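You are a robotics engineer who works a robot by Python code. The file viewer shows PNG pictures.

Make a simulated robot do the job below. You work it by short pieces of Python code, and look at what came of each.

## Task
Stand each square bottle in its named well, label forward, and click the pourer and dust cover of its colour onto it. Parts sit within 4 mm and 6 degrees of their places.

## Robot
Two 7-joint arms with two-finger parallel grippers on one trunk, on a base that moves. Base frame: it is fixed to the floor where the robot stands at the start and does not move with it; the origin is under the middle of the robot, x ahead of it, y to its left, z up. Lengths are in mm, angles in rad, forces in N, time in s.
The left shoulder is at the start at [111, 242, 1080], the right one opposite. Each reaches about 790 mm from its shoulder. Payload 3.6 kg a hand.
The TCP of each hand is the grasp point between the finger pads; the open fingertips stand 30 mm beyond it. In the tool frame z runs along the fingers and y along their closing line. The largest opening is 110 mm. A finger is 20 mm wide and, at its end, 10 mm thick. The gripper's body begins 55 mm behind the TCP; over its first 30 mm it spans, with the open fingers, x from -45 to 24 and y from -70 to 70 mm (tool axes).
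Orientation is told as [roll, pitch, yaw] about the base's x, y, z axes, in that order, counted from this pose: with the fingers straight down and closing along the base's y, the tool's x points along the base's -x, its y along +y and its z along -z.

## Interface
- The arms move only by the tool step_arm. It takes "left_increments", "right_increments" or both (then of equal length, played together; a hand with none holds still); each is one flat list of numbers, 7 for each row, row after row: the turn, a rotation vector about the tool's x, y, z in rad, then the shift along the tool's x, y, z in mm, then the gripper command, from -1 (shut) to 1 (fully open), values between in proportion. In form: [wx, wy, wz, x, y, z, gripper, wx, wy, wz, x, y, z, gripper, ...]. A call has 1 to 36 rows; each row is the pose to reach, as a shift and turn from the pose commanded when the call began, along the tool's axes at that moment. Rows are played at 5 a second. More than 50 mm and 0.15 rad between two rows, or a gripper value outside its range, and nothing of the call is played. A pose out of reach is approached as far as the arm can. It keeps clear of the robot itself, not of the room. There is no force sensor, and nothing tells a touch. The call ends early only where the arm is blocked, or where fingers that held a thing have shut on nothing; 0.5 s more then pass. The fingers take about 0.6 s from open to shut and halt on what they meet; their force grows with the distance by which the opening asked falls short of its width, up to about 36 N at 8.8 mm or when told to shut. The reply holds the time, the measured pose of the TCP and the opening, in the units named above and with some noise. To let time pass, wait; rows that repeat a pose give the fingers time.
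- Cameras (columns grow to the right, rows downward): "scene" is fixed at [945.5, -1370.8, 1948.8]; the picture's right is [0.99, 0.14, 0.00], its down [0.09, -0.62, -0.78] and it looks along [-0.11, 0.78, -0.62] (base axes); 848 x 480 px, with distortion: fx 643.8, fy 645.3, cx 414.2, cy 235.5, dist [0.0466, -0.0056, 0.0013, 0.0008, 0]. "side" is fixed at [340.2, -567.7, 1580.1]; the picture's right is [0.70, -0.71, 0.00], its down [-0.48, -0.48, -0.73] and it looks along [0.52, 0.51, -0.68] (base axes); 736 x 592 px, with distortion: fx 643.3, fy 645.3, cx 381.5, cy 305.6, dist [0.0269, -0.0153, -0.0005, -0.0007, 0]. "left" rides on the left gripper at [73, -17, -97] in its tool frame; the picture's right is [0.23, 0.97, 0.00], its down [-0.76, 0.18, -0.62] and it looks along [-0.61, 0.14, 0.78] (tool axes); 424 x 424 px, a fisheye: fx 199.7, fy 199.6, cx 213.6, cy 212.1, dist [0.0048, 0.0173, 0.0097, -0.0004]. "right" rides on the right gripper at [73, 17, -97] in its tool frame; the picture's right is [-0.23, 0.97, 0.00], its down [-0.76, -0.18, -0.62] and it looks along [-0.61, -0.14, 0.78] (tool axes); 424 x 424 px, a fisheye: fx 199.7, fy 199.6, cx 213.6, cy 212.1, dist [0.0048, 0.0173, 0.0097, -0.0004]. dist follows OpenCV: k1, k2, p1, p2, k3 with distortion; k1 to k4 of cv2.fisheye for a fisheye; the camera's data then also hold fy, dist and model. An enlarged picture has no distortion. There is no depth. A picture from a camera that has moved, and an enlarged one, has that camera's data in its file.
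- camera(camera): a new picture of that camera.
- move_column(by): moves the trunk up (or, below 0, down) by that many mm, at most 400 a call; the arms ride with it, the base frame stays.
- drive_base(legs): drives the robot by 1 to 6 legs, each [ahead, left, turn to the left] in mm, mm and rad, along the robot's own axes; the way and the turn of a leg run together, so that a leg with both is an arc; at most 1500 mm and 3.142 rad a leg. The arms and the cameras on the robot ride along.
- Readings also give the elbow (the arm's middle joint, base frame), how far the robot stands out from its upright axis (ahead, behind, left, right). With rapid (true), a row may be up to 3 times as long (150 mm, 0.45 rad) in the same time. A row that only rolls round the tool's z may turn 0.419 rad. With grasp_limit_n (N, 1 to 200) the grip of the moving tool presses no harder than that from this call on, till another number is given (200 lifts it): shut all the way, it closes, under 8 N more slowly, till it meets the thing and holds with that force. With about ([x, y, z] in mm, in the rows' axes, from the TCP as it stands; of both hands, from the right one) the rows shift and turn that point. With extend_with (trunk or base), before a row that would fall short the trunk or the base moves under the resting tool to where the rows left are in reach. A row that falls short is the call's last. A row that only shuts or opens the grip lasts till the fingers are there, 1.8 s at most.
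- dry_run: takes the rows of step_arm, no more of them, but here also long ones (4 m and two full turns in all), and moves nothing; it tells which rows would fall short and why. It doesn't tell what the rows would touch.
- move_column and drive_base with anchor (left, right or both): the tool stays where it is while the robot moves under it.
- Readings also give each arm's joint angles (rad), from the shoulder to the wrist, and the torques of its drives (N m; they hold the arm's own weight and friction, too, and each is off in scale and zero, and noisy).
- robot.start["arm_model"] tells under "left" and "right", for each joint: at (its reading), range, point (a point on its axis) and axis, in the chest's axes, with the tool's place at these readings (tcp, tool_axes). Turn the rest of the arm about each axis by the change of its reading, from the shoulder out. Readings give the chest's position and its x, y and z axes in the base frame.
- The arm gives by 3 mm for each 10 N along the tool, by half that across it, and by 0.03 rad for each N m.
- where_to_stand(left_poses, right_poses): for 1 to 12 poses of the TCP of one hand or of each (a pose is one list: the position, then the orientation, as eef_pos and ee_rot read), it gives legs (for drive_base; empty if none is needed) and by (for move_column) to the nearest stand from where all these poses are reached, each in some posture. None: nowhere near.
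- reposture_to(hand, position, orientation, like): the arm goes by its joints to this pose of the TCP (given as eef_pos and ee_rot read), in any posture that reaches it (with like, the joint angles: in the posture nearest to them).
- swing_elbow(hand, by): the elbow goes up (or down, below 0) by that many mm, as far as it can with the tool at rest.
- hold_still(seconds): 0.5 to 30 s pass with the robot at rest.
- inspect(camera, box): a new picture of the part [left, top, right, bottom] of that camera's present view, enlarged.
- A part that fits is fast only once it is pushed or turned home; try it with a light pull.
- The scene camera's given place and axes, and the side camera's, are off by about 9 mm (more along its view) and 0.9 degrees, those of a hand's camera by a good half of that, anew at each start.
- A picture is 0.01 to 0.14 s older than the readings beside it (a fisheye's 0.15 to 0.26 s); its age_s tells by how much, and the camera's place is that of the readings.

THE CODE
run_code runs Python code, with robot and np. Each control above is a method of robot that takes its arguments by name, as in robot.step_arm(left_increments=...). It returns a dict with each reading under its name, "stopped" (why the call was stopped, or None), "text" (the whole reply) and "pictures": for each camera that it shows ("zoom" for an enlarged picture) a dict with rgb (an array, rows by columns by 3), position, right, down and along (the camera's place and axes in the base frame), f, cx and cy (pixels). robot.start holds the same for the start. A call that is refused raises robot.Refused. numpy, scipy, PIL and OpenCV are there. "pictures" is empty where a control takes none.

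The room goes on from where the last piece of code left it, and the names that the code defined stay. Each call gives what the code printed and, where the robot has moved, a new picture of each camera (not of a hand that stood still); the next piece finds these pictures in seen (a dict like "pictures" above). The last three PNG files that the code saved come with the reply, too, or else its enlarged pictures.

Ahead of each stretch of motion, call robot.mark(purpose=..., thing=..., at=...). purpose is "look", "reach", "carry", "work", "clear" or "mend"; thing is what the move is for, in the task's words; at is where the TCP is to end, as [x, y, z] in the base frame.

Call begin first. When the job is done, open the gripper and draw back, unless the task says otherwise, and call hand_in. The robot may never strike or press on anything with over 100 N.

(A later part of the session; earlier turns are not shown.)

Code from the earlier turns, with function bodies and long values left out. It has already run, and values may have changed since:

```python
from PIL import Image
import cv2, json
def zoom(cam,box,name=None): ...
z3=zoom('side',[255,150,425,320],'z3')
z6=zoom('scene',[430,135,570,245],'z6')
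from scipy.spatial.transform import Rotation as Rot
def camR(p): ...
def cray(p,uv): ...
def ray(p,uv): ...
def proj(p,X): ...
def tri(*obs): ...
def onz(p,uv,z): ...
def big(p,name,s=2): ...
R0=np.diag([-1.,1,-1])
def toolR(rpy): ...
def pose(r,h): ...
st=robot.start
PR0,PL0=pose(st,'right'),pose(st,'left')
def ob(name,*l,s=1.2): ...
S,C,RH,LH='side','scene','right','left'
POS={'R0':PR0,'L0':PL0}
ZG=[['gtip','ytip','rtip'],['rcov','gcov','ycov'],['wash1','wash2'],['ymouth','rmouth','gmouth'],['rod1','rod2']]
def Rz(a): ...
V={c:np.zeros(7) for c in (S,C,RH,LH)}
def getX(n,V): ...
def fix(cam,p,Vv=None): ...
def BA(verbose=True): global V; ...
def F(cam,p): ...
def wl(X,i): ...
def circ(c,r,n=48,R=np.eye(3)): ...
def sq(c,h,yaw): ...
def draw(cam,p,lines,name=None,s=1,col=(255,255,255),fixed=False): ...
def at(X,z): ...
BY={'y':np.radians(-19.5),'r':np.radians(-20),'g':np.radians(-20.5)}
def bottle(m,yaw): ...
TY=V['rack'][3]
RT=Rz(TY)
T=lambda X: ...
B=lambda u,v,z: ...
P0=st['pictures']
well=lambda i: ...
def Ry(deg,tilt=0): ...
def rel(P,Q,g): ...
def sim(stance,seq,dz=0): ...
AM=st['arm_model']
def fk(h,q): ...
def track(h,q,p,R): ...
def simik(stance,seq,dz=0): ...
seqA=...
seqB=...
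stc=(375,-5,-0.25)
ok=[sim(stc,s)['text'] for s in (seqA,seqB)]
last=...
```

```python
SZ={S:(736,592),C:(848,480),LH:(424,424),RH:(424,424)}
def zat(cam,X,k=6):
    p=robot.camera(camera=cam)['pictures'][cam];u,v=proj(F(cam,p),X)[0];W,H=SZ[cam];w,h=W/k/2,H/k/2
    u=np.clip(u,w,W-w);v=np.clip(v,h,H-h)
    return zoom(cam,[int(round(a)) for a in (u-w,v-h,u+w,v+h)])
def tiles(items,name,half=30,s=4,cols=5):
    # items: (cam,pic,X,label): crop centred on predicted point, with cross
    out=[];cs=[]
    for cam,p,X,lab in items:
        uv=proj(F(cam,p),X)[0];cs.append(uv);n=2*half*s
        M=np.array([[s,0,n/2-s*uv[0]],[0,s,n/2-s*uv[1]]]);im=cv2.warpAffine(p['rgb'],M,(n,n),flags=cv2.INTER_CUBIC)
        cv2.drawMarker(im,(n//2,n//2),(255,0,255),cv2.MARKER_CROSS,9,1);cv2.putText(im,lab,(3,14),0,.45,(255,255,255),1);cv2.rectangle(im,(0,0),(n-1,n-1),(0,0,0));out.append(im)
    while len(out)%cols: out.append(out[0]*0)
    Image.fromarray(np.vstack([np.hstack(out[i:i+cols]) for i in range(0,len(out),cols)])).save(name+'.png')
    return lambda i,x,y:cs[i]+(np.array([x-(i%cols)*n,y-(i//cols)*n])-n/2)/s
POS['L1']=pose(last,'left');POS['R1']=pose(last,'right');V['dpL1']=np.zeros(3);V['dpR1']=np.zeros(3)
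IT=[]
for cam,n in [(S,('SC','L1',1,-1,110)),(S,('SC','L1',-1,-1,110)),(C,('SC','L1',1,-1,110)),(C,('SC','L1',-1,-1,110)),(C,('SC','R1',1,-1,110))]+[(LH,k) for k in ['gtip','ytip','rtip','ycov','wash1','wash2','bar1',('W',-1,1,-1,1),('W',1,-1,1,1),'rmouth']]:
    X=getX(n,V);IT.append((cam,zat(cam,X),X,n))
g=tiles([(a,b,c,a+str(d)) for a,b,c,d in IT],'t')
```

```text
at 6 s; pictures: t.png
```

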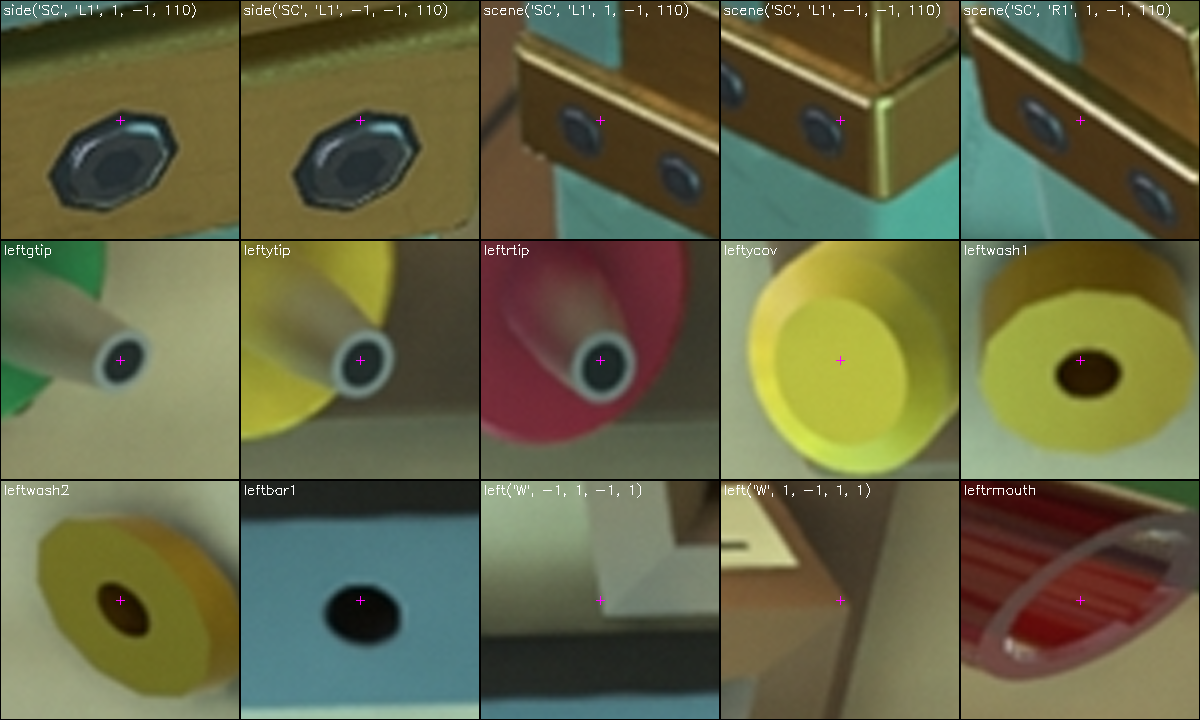

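```python
for i,xy in enumerate([(114,161),(357,161),(580,130),(823,131),(1044,124),(122,361),(362,363),(603,367),(841,371),(1088,373),(124,609),(363,614),(603,615),(850,609),(1095,597)]):
    ob(IT[i][3],(IT[i][0],IT[i][1],g(i,*xy)))
BA()
from scipy.interpolate import PchipInterpolator
def rd(r):
    p,R=pose(r,'left');e=Rot.from_matrix(RT.T@R@R0.T).as_euler('xyz')
    print('t',r['time'],'stop',r['stopped'],'uvz',T(p),'rpy deg',np.degrees(e),'w',r['left_gripper_width'],'\n q',r['left_joint angles'],'tq',r['left_joint torques'],'chest z',r['chest position'][2],'\n meas-cmd',T(p-CMD[0]),np.degrees(T(Rot.from_matrix(R@CMD[1].T).as_rotvec())))
gw=lambda w:float(np.clip(w/55-1,-1,1))
CMD=[np.array(last['left_eef_pos']),toolR([0,0,-0.5175]),110.]
def yawof(R): return np.degrees(Rot.from_matrix(RT.T@R@R0.T).as_euler('xyz')[2])
YAW=yawof(CMD[1])
def plan(wps,vmax=42,amax=12,wmax=0.135,blend=35,v0=0,vend=0):
    """wps: (uvz, yaw deg, width[, speed limit up to it]); polyline with rounded corners -> list of (pos,yaw,width)"""
    K=[np.r_[T(CMD[0]),YAW,CMD[2],vmax]]+[np.r_[w[0],w[1],w[2],w[3] if len(w)>3 else vmax] for w in wps]
    ln=lambda a,b:max(np.linalg.norm((b-a)[:3]),abs(np.radians(b[3]-a[3]))*vmax/wmax,1e-6)
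    D=[];cur=K[0].copy()
    def line(a,b,lim):
        for s in np.linspace(0,1,max(3,int(ln(a,b)*2)))[:-1]: x=a+(b-a)*s;x[5]=lim;D.append(x)
    for i in range(1,len(K)):
        if i==len(K)-1: line(cur,K[i],K[i][5]);D.append(K[i]);break
        l0,l1=ln(K[i-1],K[i]),ln(K[i],K[i+1]);r=min(blend,l0*.49,l1*.49)
        a=K[i]+(K[i-1]-K[i])*r/l0;b=K[i]+(K[i+1]-K[i])*r/l1
        line(cur,a,K[i][5])
        for s in np.linspace(0,1,40)[:-1]: x=(1-s)**2*a+2*s*(1-s)*K[i]+s*s*b;x[5]=K[i][5] if s<.5 else K[i+1][5];D.append(x)
        cur=b
    D=np.array(D);ds=np.array([ln(a,b) for a,b in zip(D[:-1],D[1:])]);v=D[:,5].copy()
    tn=np.diff(D[:,:3],axis=0)/ds[:,None];kap=np.linalg.norm(np.diff(tn,axis=0),axis=1)/((ds[1:]+ds[:-1])/2)
    v[1:-1]=np.minimum(v[1:-1],np.sqrt(1.5*amax/(kap+1e-9)));v[0]=v0;v[-1]=vend
    for i in range(1,len(v)): v[i]=min(v[i],np.sqrt(v[i-1]**2+2*amax*ds[i-1]))
    for i in range(len(v)-2,-1,-1): v[i]=min(v[i],np.sqrt(v[i+1]**2+2*amax*ds[i]))
    t=np.r_[0,np.cumsum(2*ds/(v[1:]+v[:-1]))];n=int(np.ceil(t[-1]));ts=np.arange(1,n+1)*t[-1]/n
    return np.array([np.interp(ts,t,D[:,j]) for j in range(5)]).T
def rowsof(Pn): return sum([rel(CMD,(B(*x[:3]),Ry(x[3])),gw(x[4])) for x in Pn],[])
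def play(Pn,check=True,**kw):
    global last,YAW
    assert len(Pn)<=36,len(Pn)
    rows=rowsof(Pn)
    if check:
        t=robot.dry_run(left_increments=rows)['text'];assert 'every row' in t,t
    last=robot.step_arm(left_increments=rows,**kw);x=Pn[-1]
    CMD[:]=[B(*x[:3]),Ry(x[3]),x[4]];YAW=x[3];rd(last)
    if last['stopped']: print(last['text']);raise RuntimeError('stopped')
    return last
def mark(p,th,uvz): robot.mark(purpose=p,thing=th,at=list(map(float,B(*uvz))))
rm=T(V['rmouth']);TY2=V['rack'][3];print(np.degrees(TY2-TY))
print(plan([([880,100,1060],40,100),(rm+[0,-75,-5],85.5,84),(rm+[0,0,-5],85.5,80)]))
```

```text
side [ 0.1   0.   -0.07  2.43 -6.53 -5.83  0.02] [0.08 0.1  0.06 1.46 1.36 1.47 0.16]
scene [ 0.19  0.12 -0.68  7.41  0.82  5.5   0.07] [0.08 0.1  0.06 2.72 2.27 3.93 0.27]
right [ 0.51 -0.37 -0.03 -3.01 -3.97  8.51  0.  ] [0.12 0.12 0.1  0.61 0.76 1.4  0.24]
left [ 0.09 -0.53  0.22 -1.74  3.93  7.38  0.05] [0.13 0.09 0.07 0.48 0.75 1.36 0.26]
rack [ 921.64 -292.2   828.84   -0.27   94.74   39.06   41.18] [0.89 0.82 1.34 0.   0.18 0.09 0.4 ]
sc [  5.45  16.41 -48.68  -0.22] [0.07 0.85 1.11 0.51]
pd [ 9.65  0.49 29.92] [0.17 0.42 0.7 ]
dpR0 [0.74 0.24 0.2 ] [0.38 0.35 0.36]
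dpL0 [-0.24  0.07  0.08] [0.43 0.38 0.36]
gtip [ 771.59 -121.83  867.43] [0.83 0.87 1.31]
ytip [ 757.15 -174.63  867.41] [0.78 0.77 1.32]
rtip [ 742.58 -227.59  867.42] [0.73 0.69 1.32]
rcov [ 729.25 -275.58  840.26] [0.81 0.75 1.28]
gcov [ 716.61 -321.68  840.29] [0.78 0.71 1.29]
ycov [ 703.91 -367.67  840.27] [0.67 0.65 1.28]
wash1 [1052.16 -333.23  794.81] [1.2  0.99 1.44]
wash2 [ 608.95 -600.35  794.78] [0.77 0.96 1.43]
bar1 [ 975.71 -440.98  792.96] [1.02 0.93 1.52]
ymouth [1085.43 -158.53  958.48] [1.23 1.06 1.39]
rmouth [904.75 126.53 958.49] [1.1  1.56 1.41]
gmouth [980.77 319.84 958.56] [1.49 2.12 1.43]
siphon [1067.04    2.99 1003.42] [1.35 1.32 1.51]
rod1 [1041.62  596.59 1043.96] [1.82 3.31 1.78]
rod2 [1003.57  458.75 1043.95] [1.62 2.77 1.78]
ring [1077.94  954.53  789.9 ] [2.71 6.78 3.14]
salt [1270.86 1093.57  853.02] [3.42 7.5  3.09]
selz [1320.41 1274.53  896.41] [3.84 8.82 3.18]
dpL1 [-0.09 -0.16 -0.34] [0.34 0.34 0.41]
dpR1 [-0.17 -0.05  0.02] [0.4  0.38 0.38]
rms 0.540677726816567
bad side ('W', -1, 1, -1, 0) [-2.09 -1.76]
0.14359496458927695
[[ 782.91  -69.07 1142.91  -13.11  109.81]
 [ 788.51  -59.32 1138.12  -10.04  109.25]
 [ 797.85  -43.06 1130.15   -4.94  108.3 ]
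 [ 810.68  -20.71 1119.19    2.08  107.01]
 [ 824.27    2.96 1107.58    9.52  105.63]
 [ 837.87   26.64 1095.97   16.96  104.26]
 [ 851.47   50.31 1084.36   24.39  102.88]
 [ 865.06   73.99 1072.76   31.83  101.51]
 [ 875.17   98.89 1060.16   39.27   99.92]
 [ 873.8   127.85 1044.31   46.7    97.64]
 [ 866.91  158.75 1026.9    54.14   95.03]
 [ 860.03  189.64 1009.49   61.58   92.41]
 [ 853.15  220.54  992.08   69.01   89.8 ]
 [ 846.36  251.    974.92   76.35   87.22]
 [ 840.91  278.39  961.13   82.23   84.99]
 [ 838.02  314.13  953.8    85.37   82.68]
 [ 837.89  341.85  953.49   85.5    81.18]
 [ 837.89  358.49  953.49   85.5    80.3 ]
 [ 837.89  364.04  953.49   85.5    80.  ]]
at 6 s; pictures: none, as the robot has not moved
```

```python
gy={k:np.degrees(BY[k]-TY)+0.14 for k in BY}
tgt=rm+[0,0,-47]
Pn=plan([([880,100,1060],42,100),(rm+[0,-80,15],90+gy['r']-6,84),(rm+[0,0,-10],90+gy['r'],78),(tgt,90+gy['r'],76,15)],blend=60)
mark('reach','cranberry bottle',tgt);play(Pn)
def addpose(k):
    POS[k]=pose(last,'left');V['dp'+k]=np.zeros(3)
addpose('L2');w=last['left_gripper_width']
IT=[]
for cam,n in [(S,('SC','L2',1,1,w)),(S,('SC','L2',-1,1,w)),(C,('SC','L2',1,-1,w)),(C,'rmouth'),(LH,'rmouth')]:
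    X=getX(n,V);IT.append((cam,zat(cam,X),X,n))
g=tiles([(a,b,c,a+str(d)) for a,b,c,d in IT],'t')
p=zat(C,B(*tgt));draw(C,p,bottle(V['rmouth'],BY['r']),'o1');
```

```text
t 10.3 stop None uvz [837.64 363.62 911.9 ] rpy deg [ 0.11 -0.34 85.59] w 76.4 
 q [2.423, 1.773, -2.004, 2.154, -2.361, 2.199, -1.772] tq [4.26, -8.05, 8.55, 0.31, -0.04, -0.19, 0.19] chest z 1084.7 
 meas-cmd [-0.25 -0.41  0.41] [ 0.35  0.09 -0.07]
at 10 s; pictures: scene, left, side, t.png, o1.png
```

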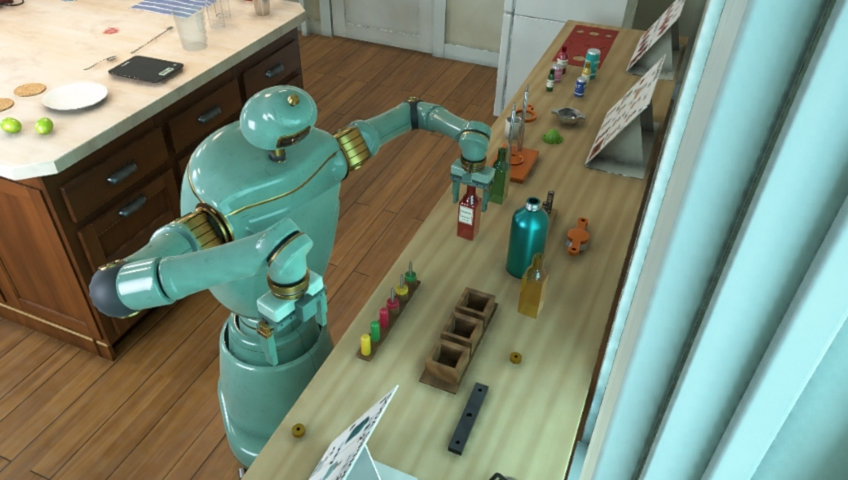

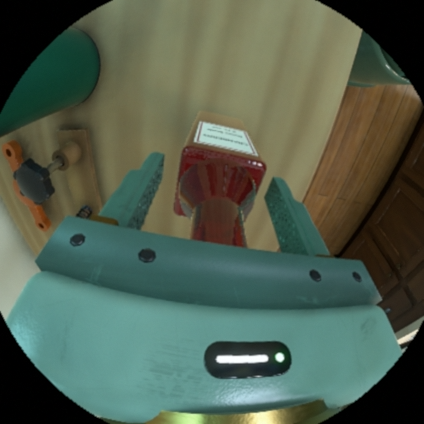

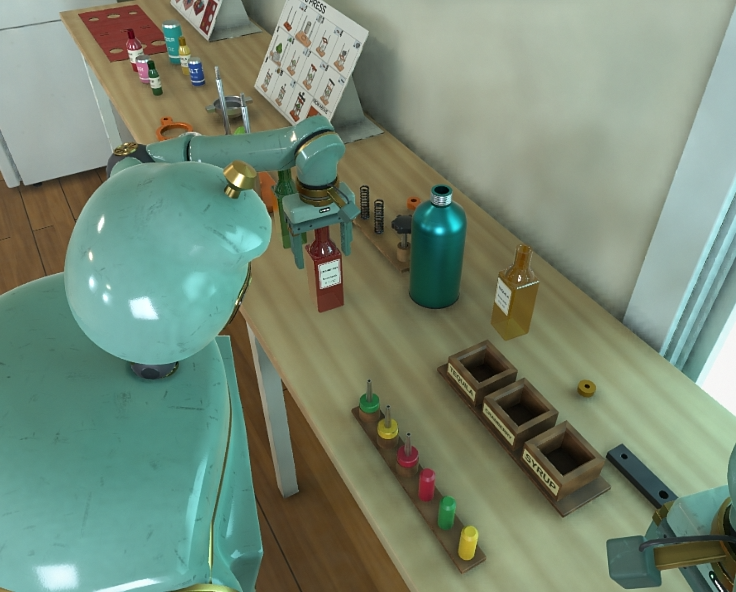

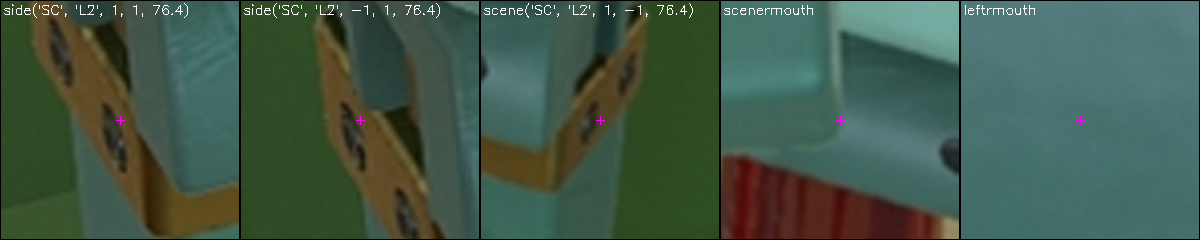

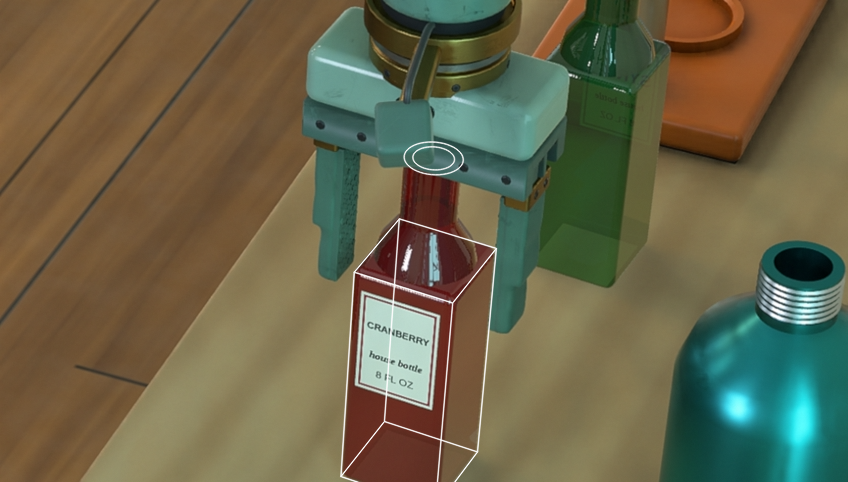

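```python
for i,xy in enumerate([(114,139),(353,136),(589,122)]): ob(IT[i][3],(IT[i][0],IT[i][1],g(i,*xy)))
lab=[((294,397),(249,308)),((367,376),(307,326)),((299,483),(244.5,377)),((371,460),(301,396))]
IT=[]
pp={S:zat(S,B(*(rm+[0,-25,-90]))),C:zat(C,B(*(rm+[0,-25,-90]))),LH:zat(LH,B(*(rm+[0,-25,-85])),5)}
for i,(a,b) in enumerate(lab): V['rl%d'%i]=tri((F(S,z3),a),(F(C,z6),b))[0]
for cam in (S,C,LH):
    for i in range(4): IT.append((cam,pp[cam],V['rl%d'%i],'rl%d'%i))
g=tiles([(a,b,c,a+str(d)) for a,b,c,d in IT],'t',cols=4)
p=zoom(LH,[120,80,320,280]);draw(LH,p,bottle(V['rmouth'],BY['r']),'o1',s=2);
```

```text
at 10 s; pictures: t.png, o1.png
```

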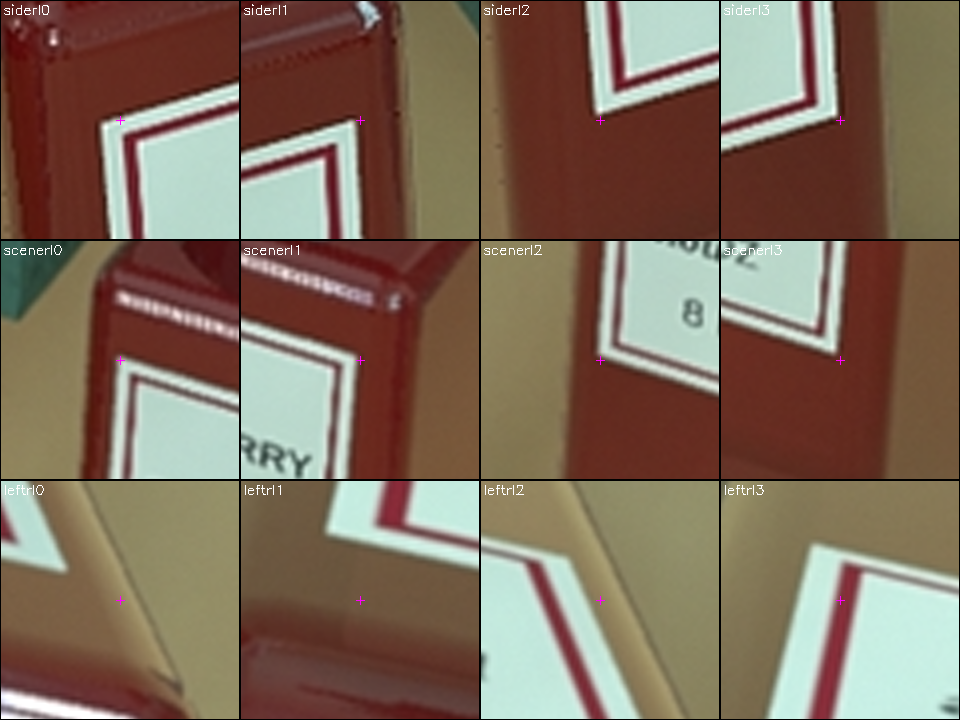

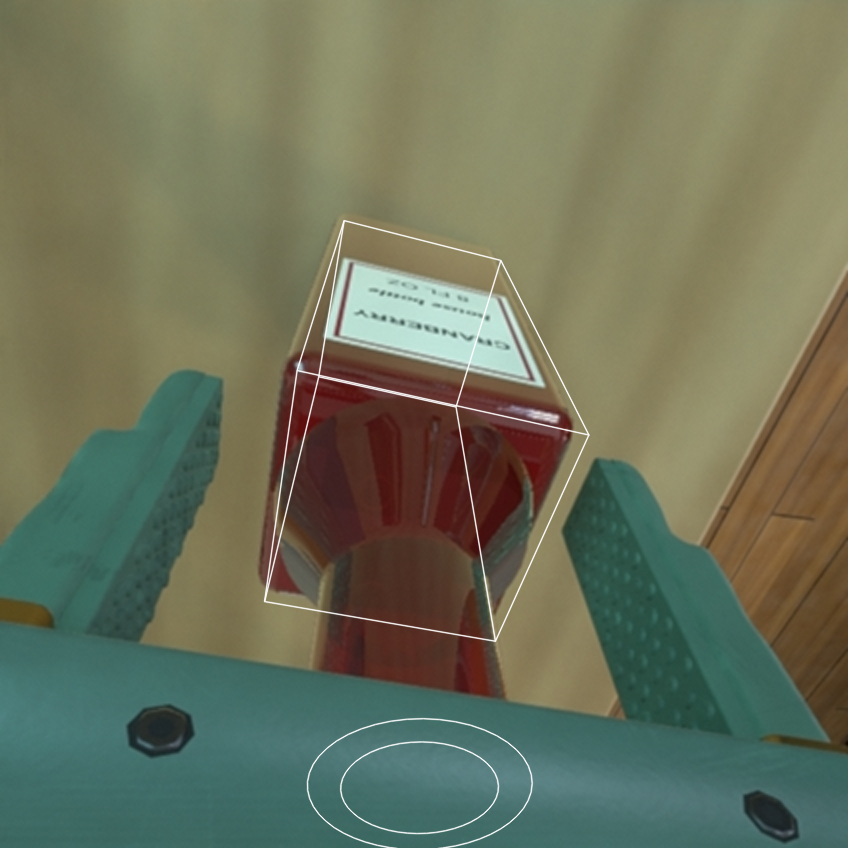

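```python
for i,xy in enumerate([(101,122),(356,120),(596,115),(837,114),(117,358),(357,356),(598,355),(836,355),(68,572),(326,534),(568,557),(812,543)]):
    ob(IT[i][3],(IT[i][0],IT[i][1],g(i,*xy)))
ZG+=[['rl0','rl1'],['rl2','rl3']]
BA()
for i in range(4): print(Rz(-BY['r'])@(V['rl%d'%i]-V['rmouth']))
print(T(V['rmouth']),T(CMD[0]))
```

```text
side [ 0.11  0.19 -0.05  0.51 -6.11 -5.5   0.04] [0.05 0.07 0.06 1.13 1.18 1.5  0.16]
scene [ 0.15  0.15 -0.64  7.29  0.68  4.39  0.09] [0.07 0.07 0.05 2.13 1.96 3.85 0.24]
right [ 0.47 -0.47 -0.01 -2.47 -4.03  8.91  0.01] [0.11 0.09 0.1  0.62 0.74 1.41 0.23]
left [ 0.13 -0.64  0.26 -1.28  4.77  7.83  0.17] [0.12 0.07 0.07 0.46 0.76 1.37 0.28]
rack [ 922.59 -293.04  828.32   -0.27   94.75   39.09   41.21] [0.48 0.51 1.27 0.   0.14 0.07 0.39]
sc [  5.47  15.81 -47.38  -0.17] [0.07 0.39 1.1  0.43]
pd [ 9.63  0.36 29.92] [0.18 0.42 0.7 ]
dpR0 [0.9  0.45 0.17] [0.41 0.41 0.35]
dpL0 [0.45 0.34 0.21] [0.41 0.36 0.39]
gtip [ 772.78 -122.1   866.58] [0.52 0.62 1.29]
ytip [ 758.27 -174.92  866.56] [0.49 0.56 1.31]
rtip [ 743.6  -227.9   866.57] [0.48 0.52 1.3 ]
rcov [ 730.03 -276.01  839.63] [0.62 0.59 1.26]
gcov [ 717.31 -322.1   839.66] [0.61 0.57 1.27]
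ycov [ 704.61 -368.13  839.65] [0.51 0.53 1.26]
wash1 [1053.08 -334.32  794.41] [0.77 0.71 1.37]
wash2 [ 609.24 -601.12  794.4 ] [0.71 0.87 1.36]
bar1 [ 976.53 -441.94  792.45] [0.7  0.69 1.45]
ymouth [1086.53 -159.6   958.18] [0.72 0.68 1.31]
rmouth [906.02 125.46 958.18] [0.68 1.05 1.32]
gmouth [982.29 318.25 958.26] [1.03 1.52 1.34]
siphon [1068.27    1.94 1003.1 ] [0.88 0.89 1.4 ]
rod1 [1043.32  594.13 1043.71] [1.21 2.33 1.58]
rod2 [1005.12  456.77 1043.7 ] [1.07 1.99 1.57]
ring [1079.73  948.76  790.94] [1.91 4.97 2.77]
salt [1272.36 1086.99  854.02] [2.44 5.44 2.69]
selz [1321.89 1266.83  897.38] [2.77 6.41 2.76]
dpL1 [ 0.19 -0.28 -0.1 ] [0.35 0.39 0.32]
dpR1 [-0.36 -0.09  0.04] [0.5  0.39 0.38]
dpL2 [ 0.24 -0.34 -0.33] [0.38 0.55 0.51]
rl0 [878.32 107.09 893.16] [0.41 0.65 1.33]
rl1 [915.54  93.63 893.18] [0.43 0.61 1.34]
rl2 [878.25 107.11 838.16] [0.4  0.52 1.33]
rl3 [915.64  93.6  838.18] [0.41 0.51 1.34]
rms 0.5714426603008596
bad side ('W', -1, 1, -1, 0) [-2.35 -1.8 ]
[-19.75 -26.73 -65.02]
[ 19.83 -26.66 -65.  ]
[ -19.82  -26.74 -120.02]
[  19.94  -26.65 -120.  ]
[839.4  363.34 958.18] [837.89 364.04 911.49]
at 10 s; pictures: none, as the robot has not moved
```

```python
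WY=np.degrees(V['rack'][3]-TY)
gp=np.array([839.4,362.6,911.2]);y=YAW
mark('reach','cranberry bottle',gp)
play(np.array([np.r_[gp,y,60],np.r_[gp,y,0]]),grasp_limit_n=200)
assert 44<last['left_gripper_width']<52
wl0=T(well(0));tgt=at(wl0,968)
Pn=plan([(gp+[0,0,55],y,0),([890,170,992],40,0),(at(wl0,992),WY,0),(tgt,WY,0,12)],blend=40)
mark('carry','cranberry bottle',at(wl0,918));play(Pn)
def wellL(i): return [sq(well(i),30,V['rack'][3]),sq(well(i),39.05,V['rack'][3])]
def heldL(dz=47):
    p,R=pose(last,'left');Rb=R@R0.T
    return [p+np.array(l)@Rb.T for l in bottle(np.array([0,0,dz]),0)]
def hover_view(i):
    X=well(i)+[0,0,25]
    for cam,n in ((S,'o1'),(C,'o2')): draw(cam,zat(cam,X,5),heldL()+wellL(i),n)
    p=zoom(LH,[150,70,300,220]);draw(LH,p,heldL()[2:4]+wellL(i),'o3',s=2)
hover_view(0)
```

```text
t 11.2 stop None uvz [839.87 361.96 912.6 ] rpy deg [ 0.06 -0.06 85.59] w 51.6 
 q [2.423, 1.766, -2.005, 2.147, -2.351, 2.19, -1.768] tq [4.49, -8.1, 8.16, 0.17, -0.05, -0.26, 0.17] chest z 1084.8 
 meas-cmd [ 0.47 -0.64  1.4 ] [ 0.06  0.05 -0.07]
t 15.5 stop None uvz [967.72 -35.21 968.8 ] rpy deg [-0.06  0.23  0.34] w 51.6 
 q [2.145, 0.396, -1.808, 1.41, -1.838, 1.829, -2.496] tq [18.29, -0.17, 9.3, -2.31, 0.07, -0.01, 0.13] chest z 1084.7 
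 meas-cmd [0.36 0.24 0.8 ] [-0.06  0.23  0.29]
at 15 s; pictures: scene, left, side, o1.png, o2.png, o3.png
```

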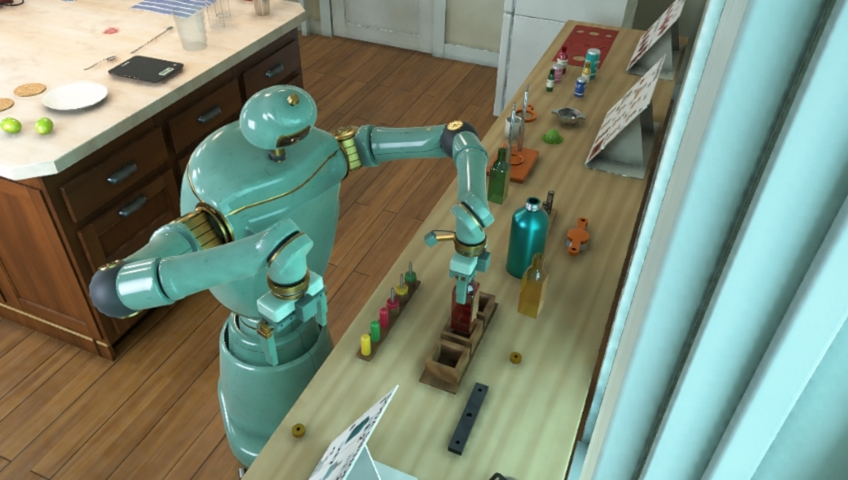

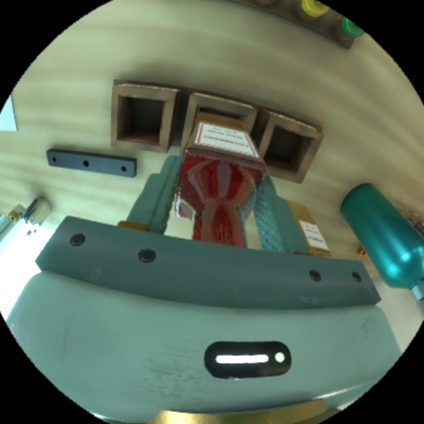

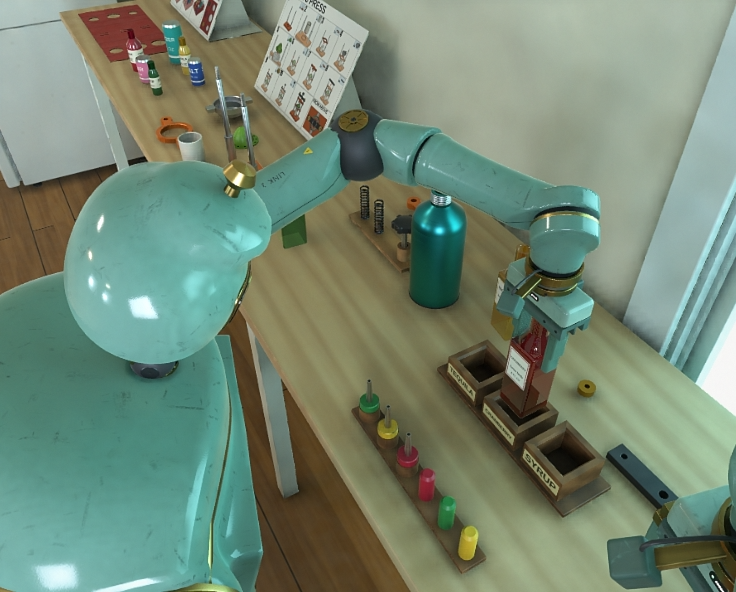

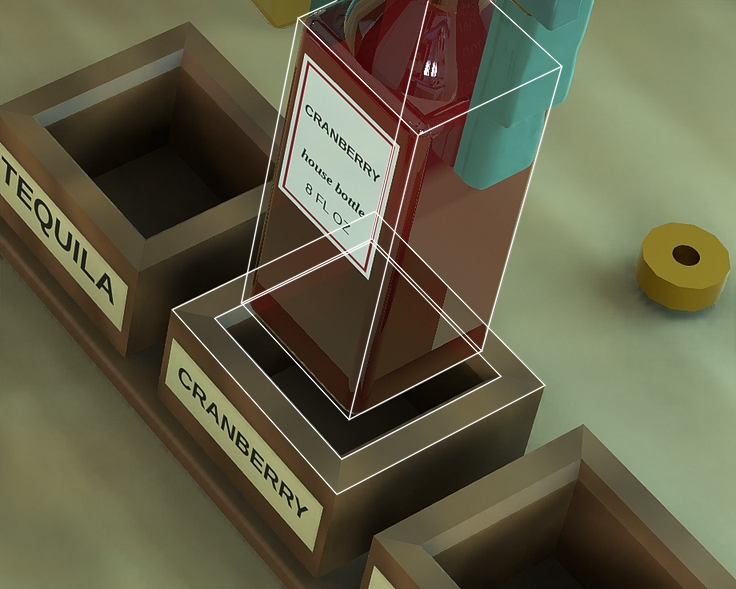

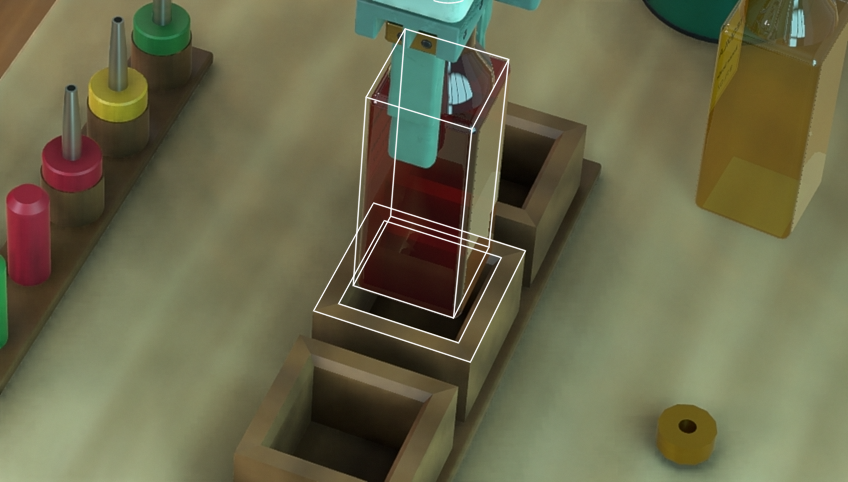

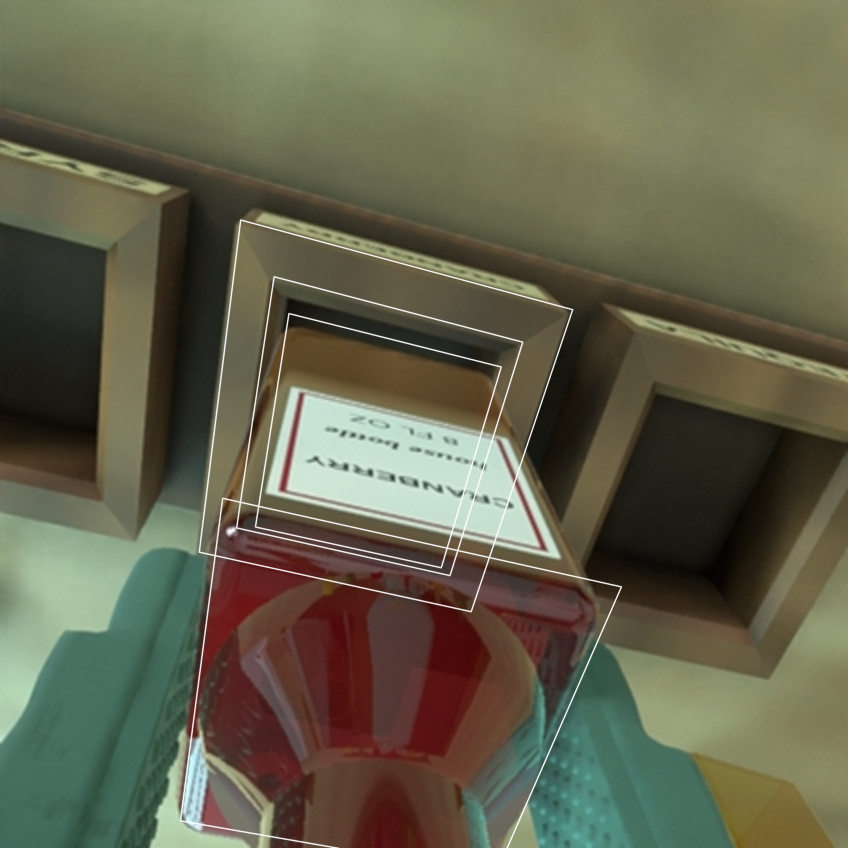

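```python
def hv(i):
    X=well(i)+[0,0,25]
    return F(S,zat(S,X,5)),F(C,zat(C,X,5)),F(LH,zoom(LH,[150,70,300,220]))
ps,pc,ph=hv(0)
h2=lambda uv:(np.array(uv)+.5)/2-.5
for a,b in [((304,53),(560,558)),((399,146),(265,498)),((278,186),(507,437)),((368,280),(292,387))]:
    X,e=tri((ps,a),(ph,h2(b)));print(wl(X,0),e)
for a,b in [((355,418),(356,287)),((483,350),(456,317))]:
    X,e=tri((ps,a),(pc,b));print(wl(X,0),e)
```

```text
[-23.51  20.34 120.04] [0.82 0.82]
[-23.25 -19.74 120.93] [1.07 1.07]
[-24.18  19.76  66.17] [0.62 0.62]
[-23.75 -19.95  65.84] [0.68 0.68]
[-23.17 -25.62   9.71] [0.04 0.04]
[ 25.99 -24.3    9.22] [0.44 0.44]
at 15 s; pictures: 133_zoom.png, 135_zoom.png, 136_zoom.png
```

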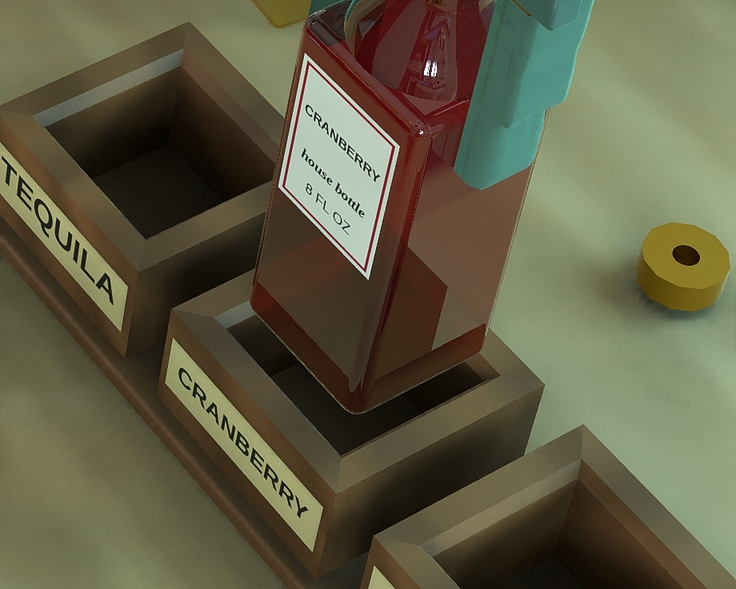

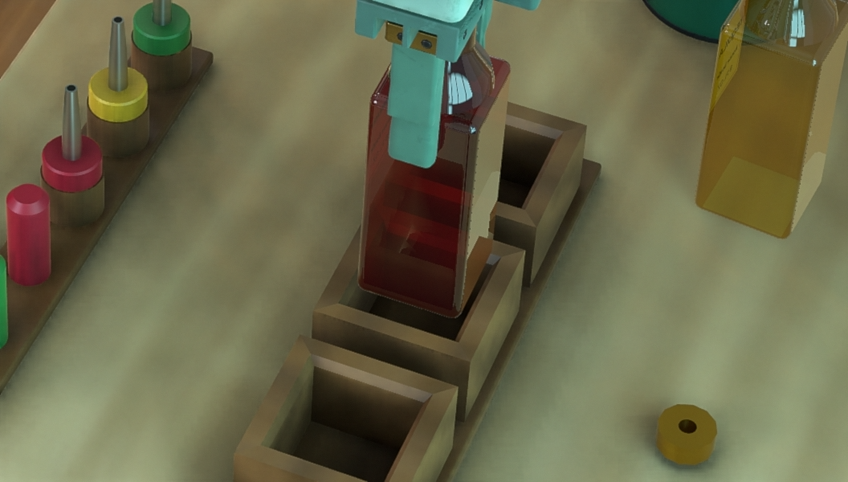

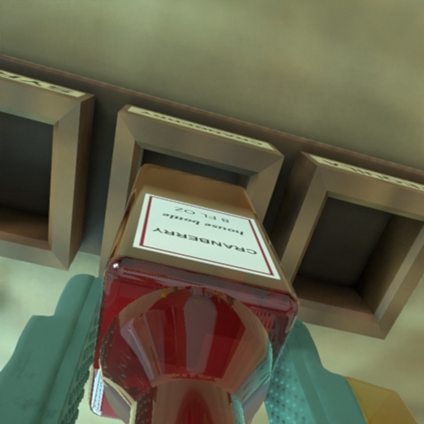

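```python
c=T(CMD[0]);tgt=c+[-1.5,0,-50]
mark('carry','cranberry bottle',tgt)
play(plan([(c+[-1.5,0,-5],WY,0,6),(tgt+[0,0,5],WY,0,14),(tgt,WY,0,4)],amax=6))
p=zat(S,well(0)+[0,0,50],4);draw(S,p,bottle(well(0)+[0,0,178-41.2],V['rack'][3]),'o1');
```

```text
t 17.2 stop None uvz [967.33 -36.05 920.  ] rpy deg [-0.11 -0.06  0.34] w 51.6 
 q [2.054, 0.407, -1.819, 1.449, -1.874, 1.735, -2.421] tq [14.8, -1.7, 7.15, -0.91, 0.21, 0.16, 0.17] chest z 1084.9 
 meas-cmd [ 1.47 -0.59  2.  ] [-0.11 -0.06  0.28]
at 17 s; pictures: scene, left, side, o1.png
```

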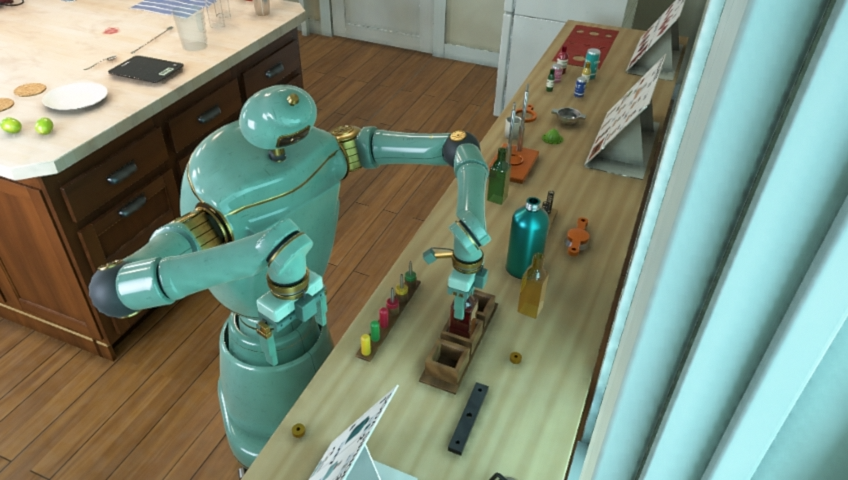

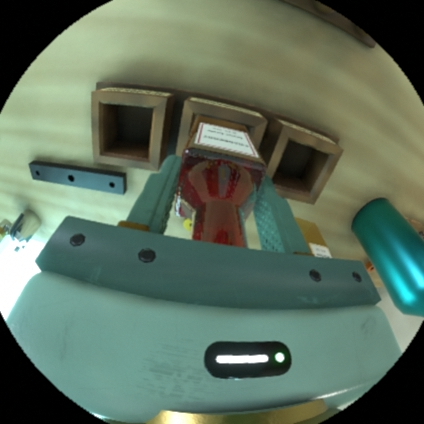

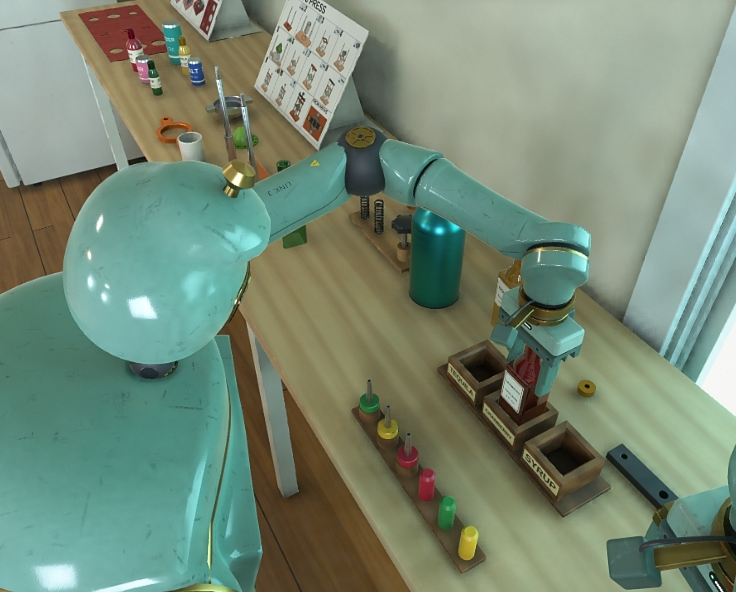

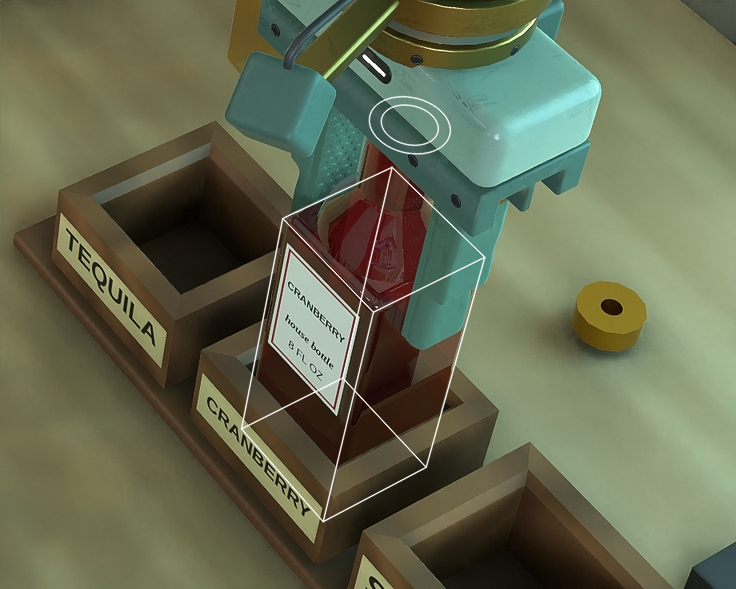

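```python
print(T(last['left_elbow']))
c=T(CMD[0]);gm=T(V['gmouth'])+[0,-0.5,0];tgt=gm+[0,0,-48];y=90+gy['g']
mark('clear','cranberry bottle',c);play(np.array([np.r_[c,YAW,76]]))
Pn=plan([(c+[0,0,45],YAW,78),(c+[-50,0,100],YAW+5,80),([865,220,1010],55,84),(gm+[-6,-85,10],y,84),(gm+[0,0,-12],y,78),(tgt,y,76,15)],blend=50)
mark('reach','syrup bottle',tgt);play(Pn)
p=zat(C,B(*tgt));draw(C,p,bottle(V['gmouth'],BY['g']),'o1')
p=zoom(LH,[120,80,320,280]);draw(LH,p,heldL()[2:4],'o2',s=2);
```

```text
[ 848.42  228.79 1142.4 ]
t 18.0 stop None uvz [966.07 -37.12 918.3 ] rpy deg [0.06 0.   0.22] w 76.4 
 q [2.053, 0.405, -1.82, 1.449, -1.874, 1.731, -2.423] tq [16.13, -1.52, 8.53, -1.71, -0.03, -0.21, 0.17] chest z 1084.8 
 meas-cmd [ 0.21 -1.67  0.3 ] [0.06 0.   0.17]
t 23.7 stop None uvz [860.25 568.45 911.7 ] rpy deg [ 0.06  0.23 85.37] w 76.4 
 q [2.028, 1.796, -1.653, 1.463, -2.328, 2.075, -2.443] tq [3.04, -4.04, 9.05, 0.62, 0.01, -0.05, 0.15] chest z 1087.1 
 meas-cmd [-1.05 -0.57  1.44] [-0.22  0.08  0.2 ]
at 24 s; pictures: scene, left, side, o1.png, o2.png
```

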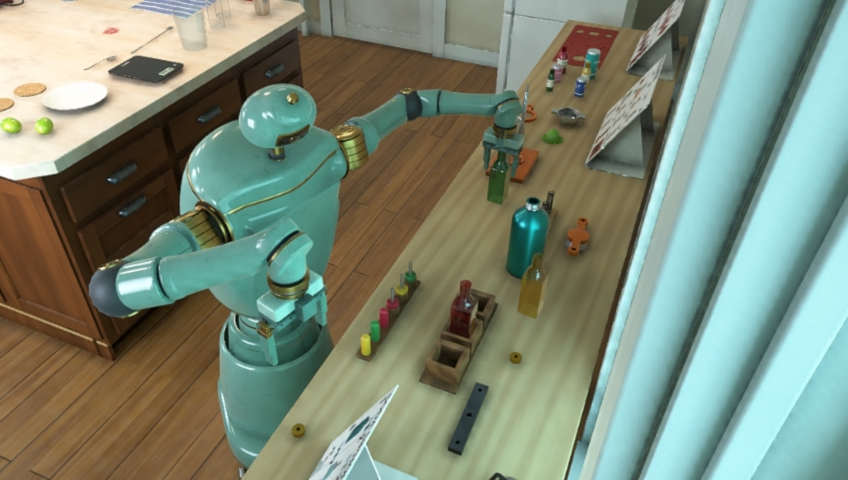

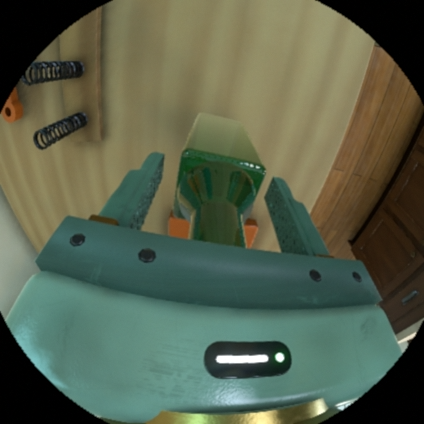

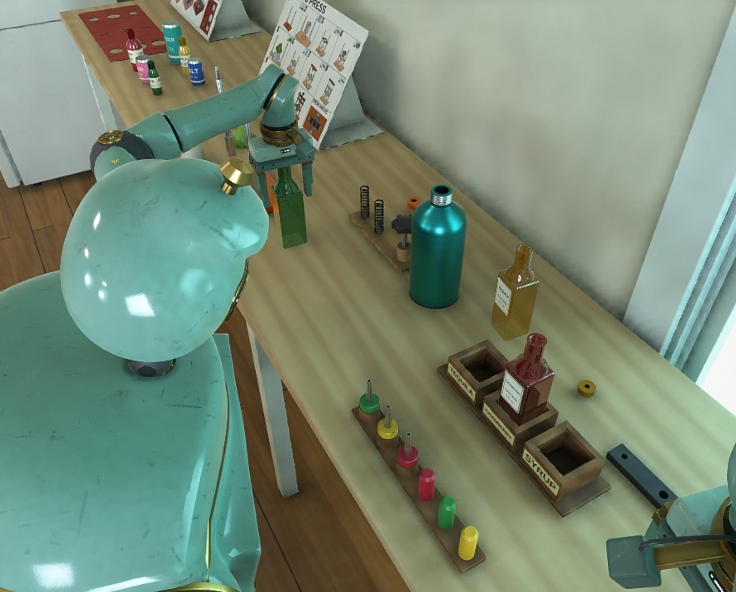

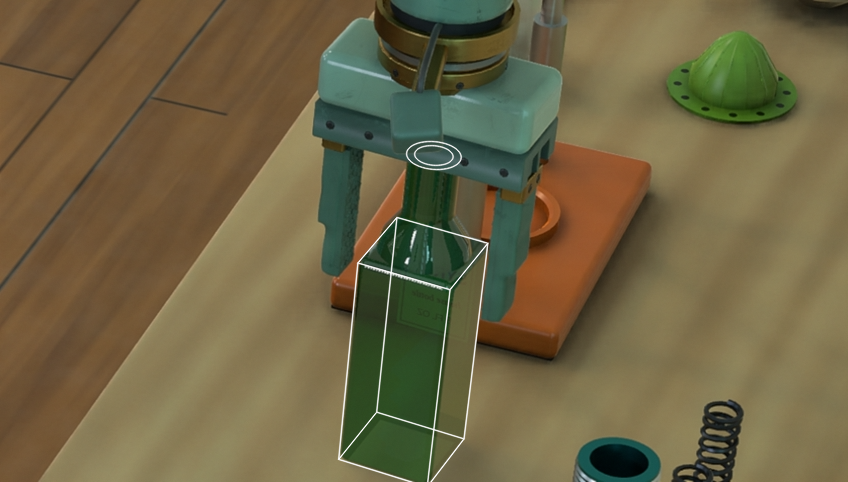

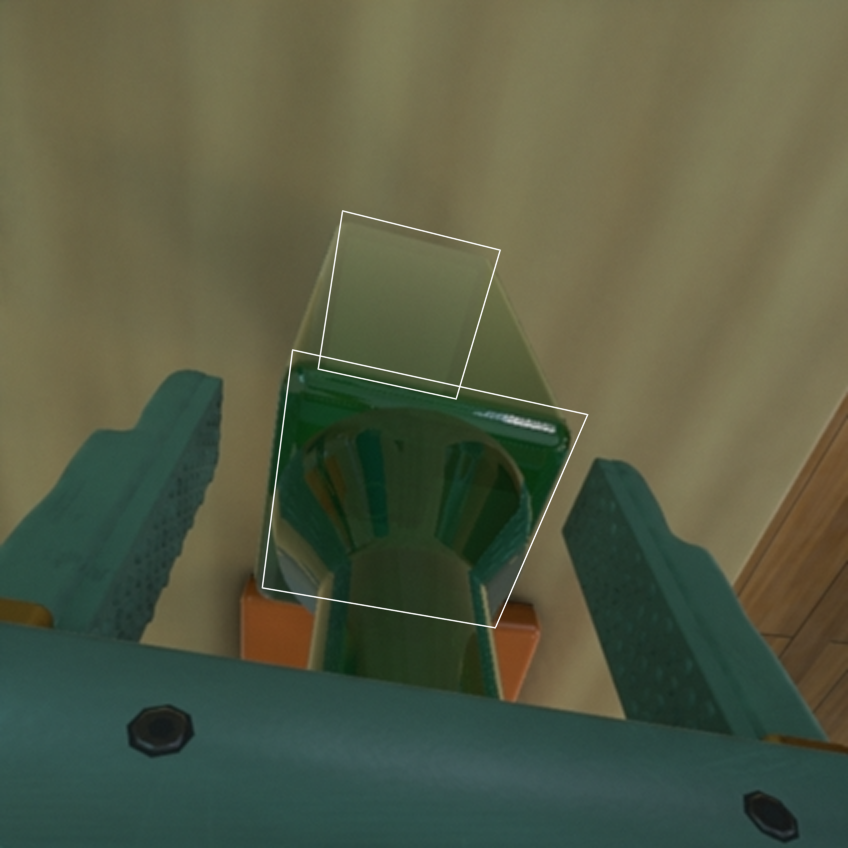

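```python
gp=T(CMD[0])+[0.6,1.2,0];y=YAW
mark('reach','syrup bottle',gp)
play(np.array([np.r_[gp,y,60],np.r_[gp,y,0]]))
assert 46<last['left_gripper_width']<53
w_=T(well(-1));tgt=at(w_,968)
Pn=plan([(gp+[0,-5,50],y,0),([875,170,980],145,0),([870,-118,982],180+WY,0),(at(w_,982),180+WY,0),(tgt,180+WY,0,10)],blend=50)
print(len(Pn))
mark('carry','syrup bottle',at(w_,918));play(Pn)
hover_view(-1)
```

```text
t 25.0 stop None uvz [860.78 569.53 912.4 ] rpy deg [ 0.    0.06 85.48] w 51.7 
 q [2.025, 1.794, -1.651, 1.459, -2.328, 2.072, -2.443] tq [4.18, -4.42, 9.03, 0.68, 0.06, 0.08, 0.13] chest z 1087.1 
 meas-cmd [-1.12 -0.69  2.14] [-0.06  0.    0.32]
26
t 30.6 stop None uvz [ 968.15 -129.43  969.6 ] rpy deg [   0.11   -0.17 -179.75] w 51.7 
 q [1.96, 0.096, -1.522, 1.066, -2.189, 2.082, 0.52] tq [18.88, 0.21, 8.7, -0.23, 0.04, -0.2, 0.17] chest z 1085.7 
 meas-cmd [0.79 0.77 1.6 ] [-0.12  0.17  0.19]
at 31 s; pictures: scene, left, side, o1.png, o2.png, o3.png
```

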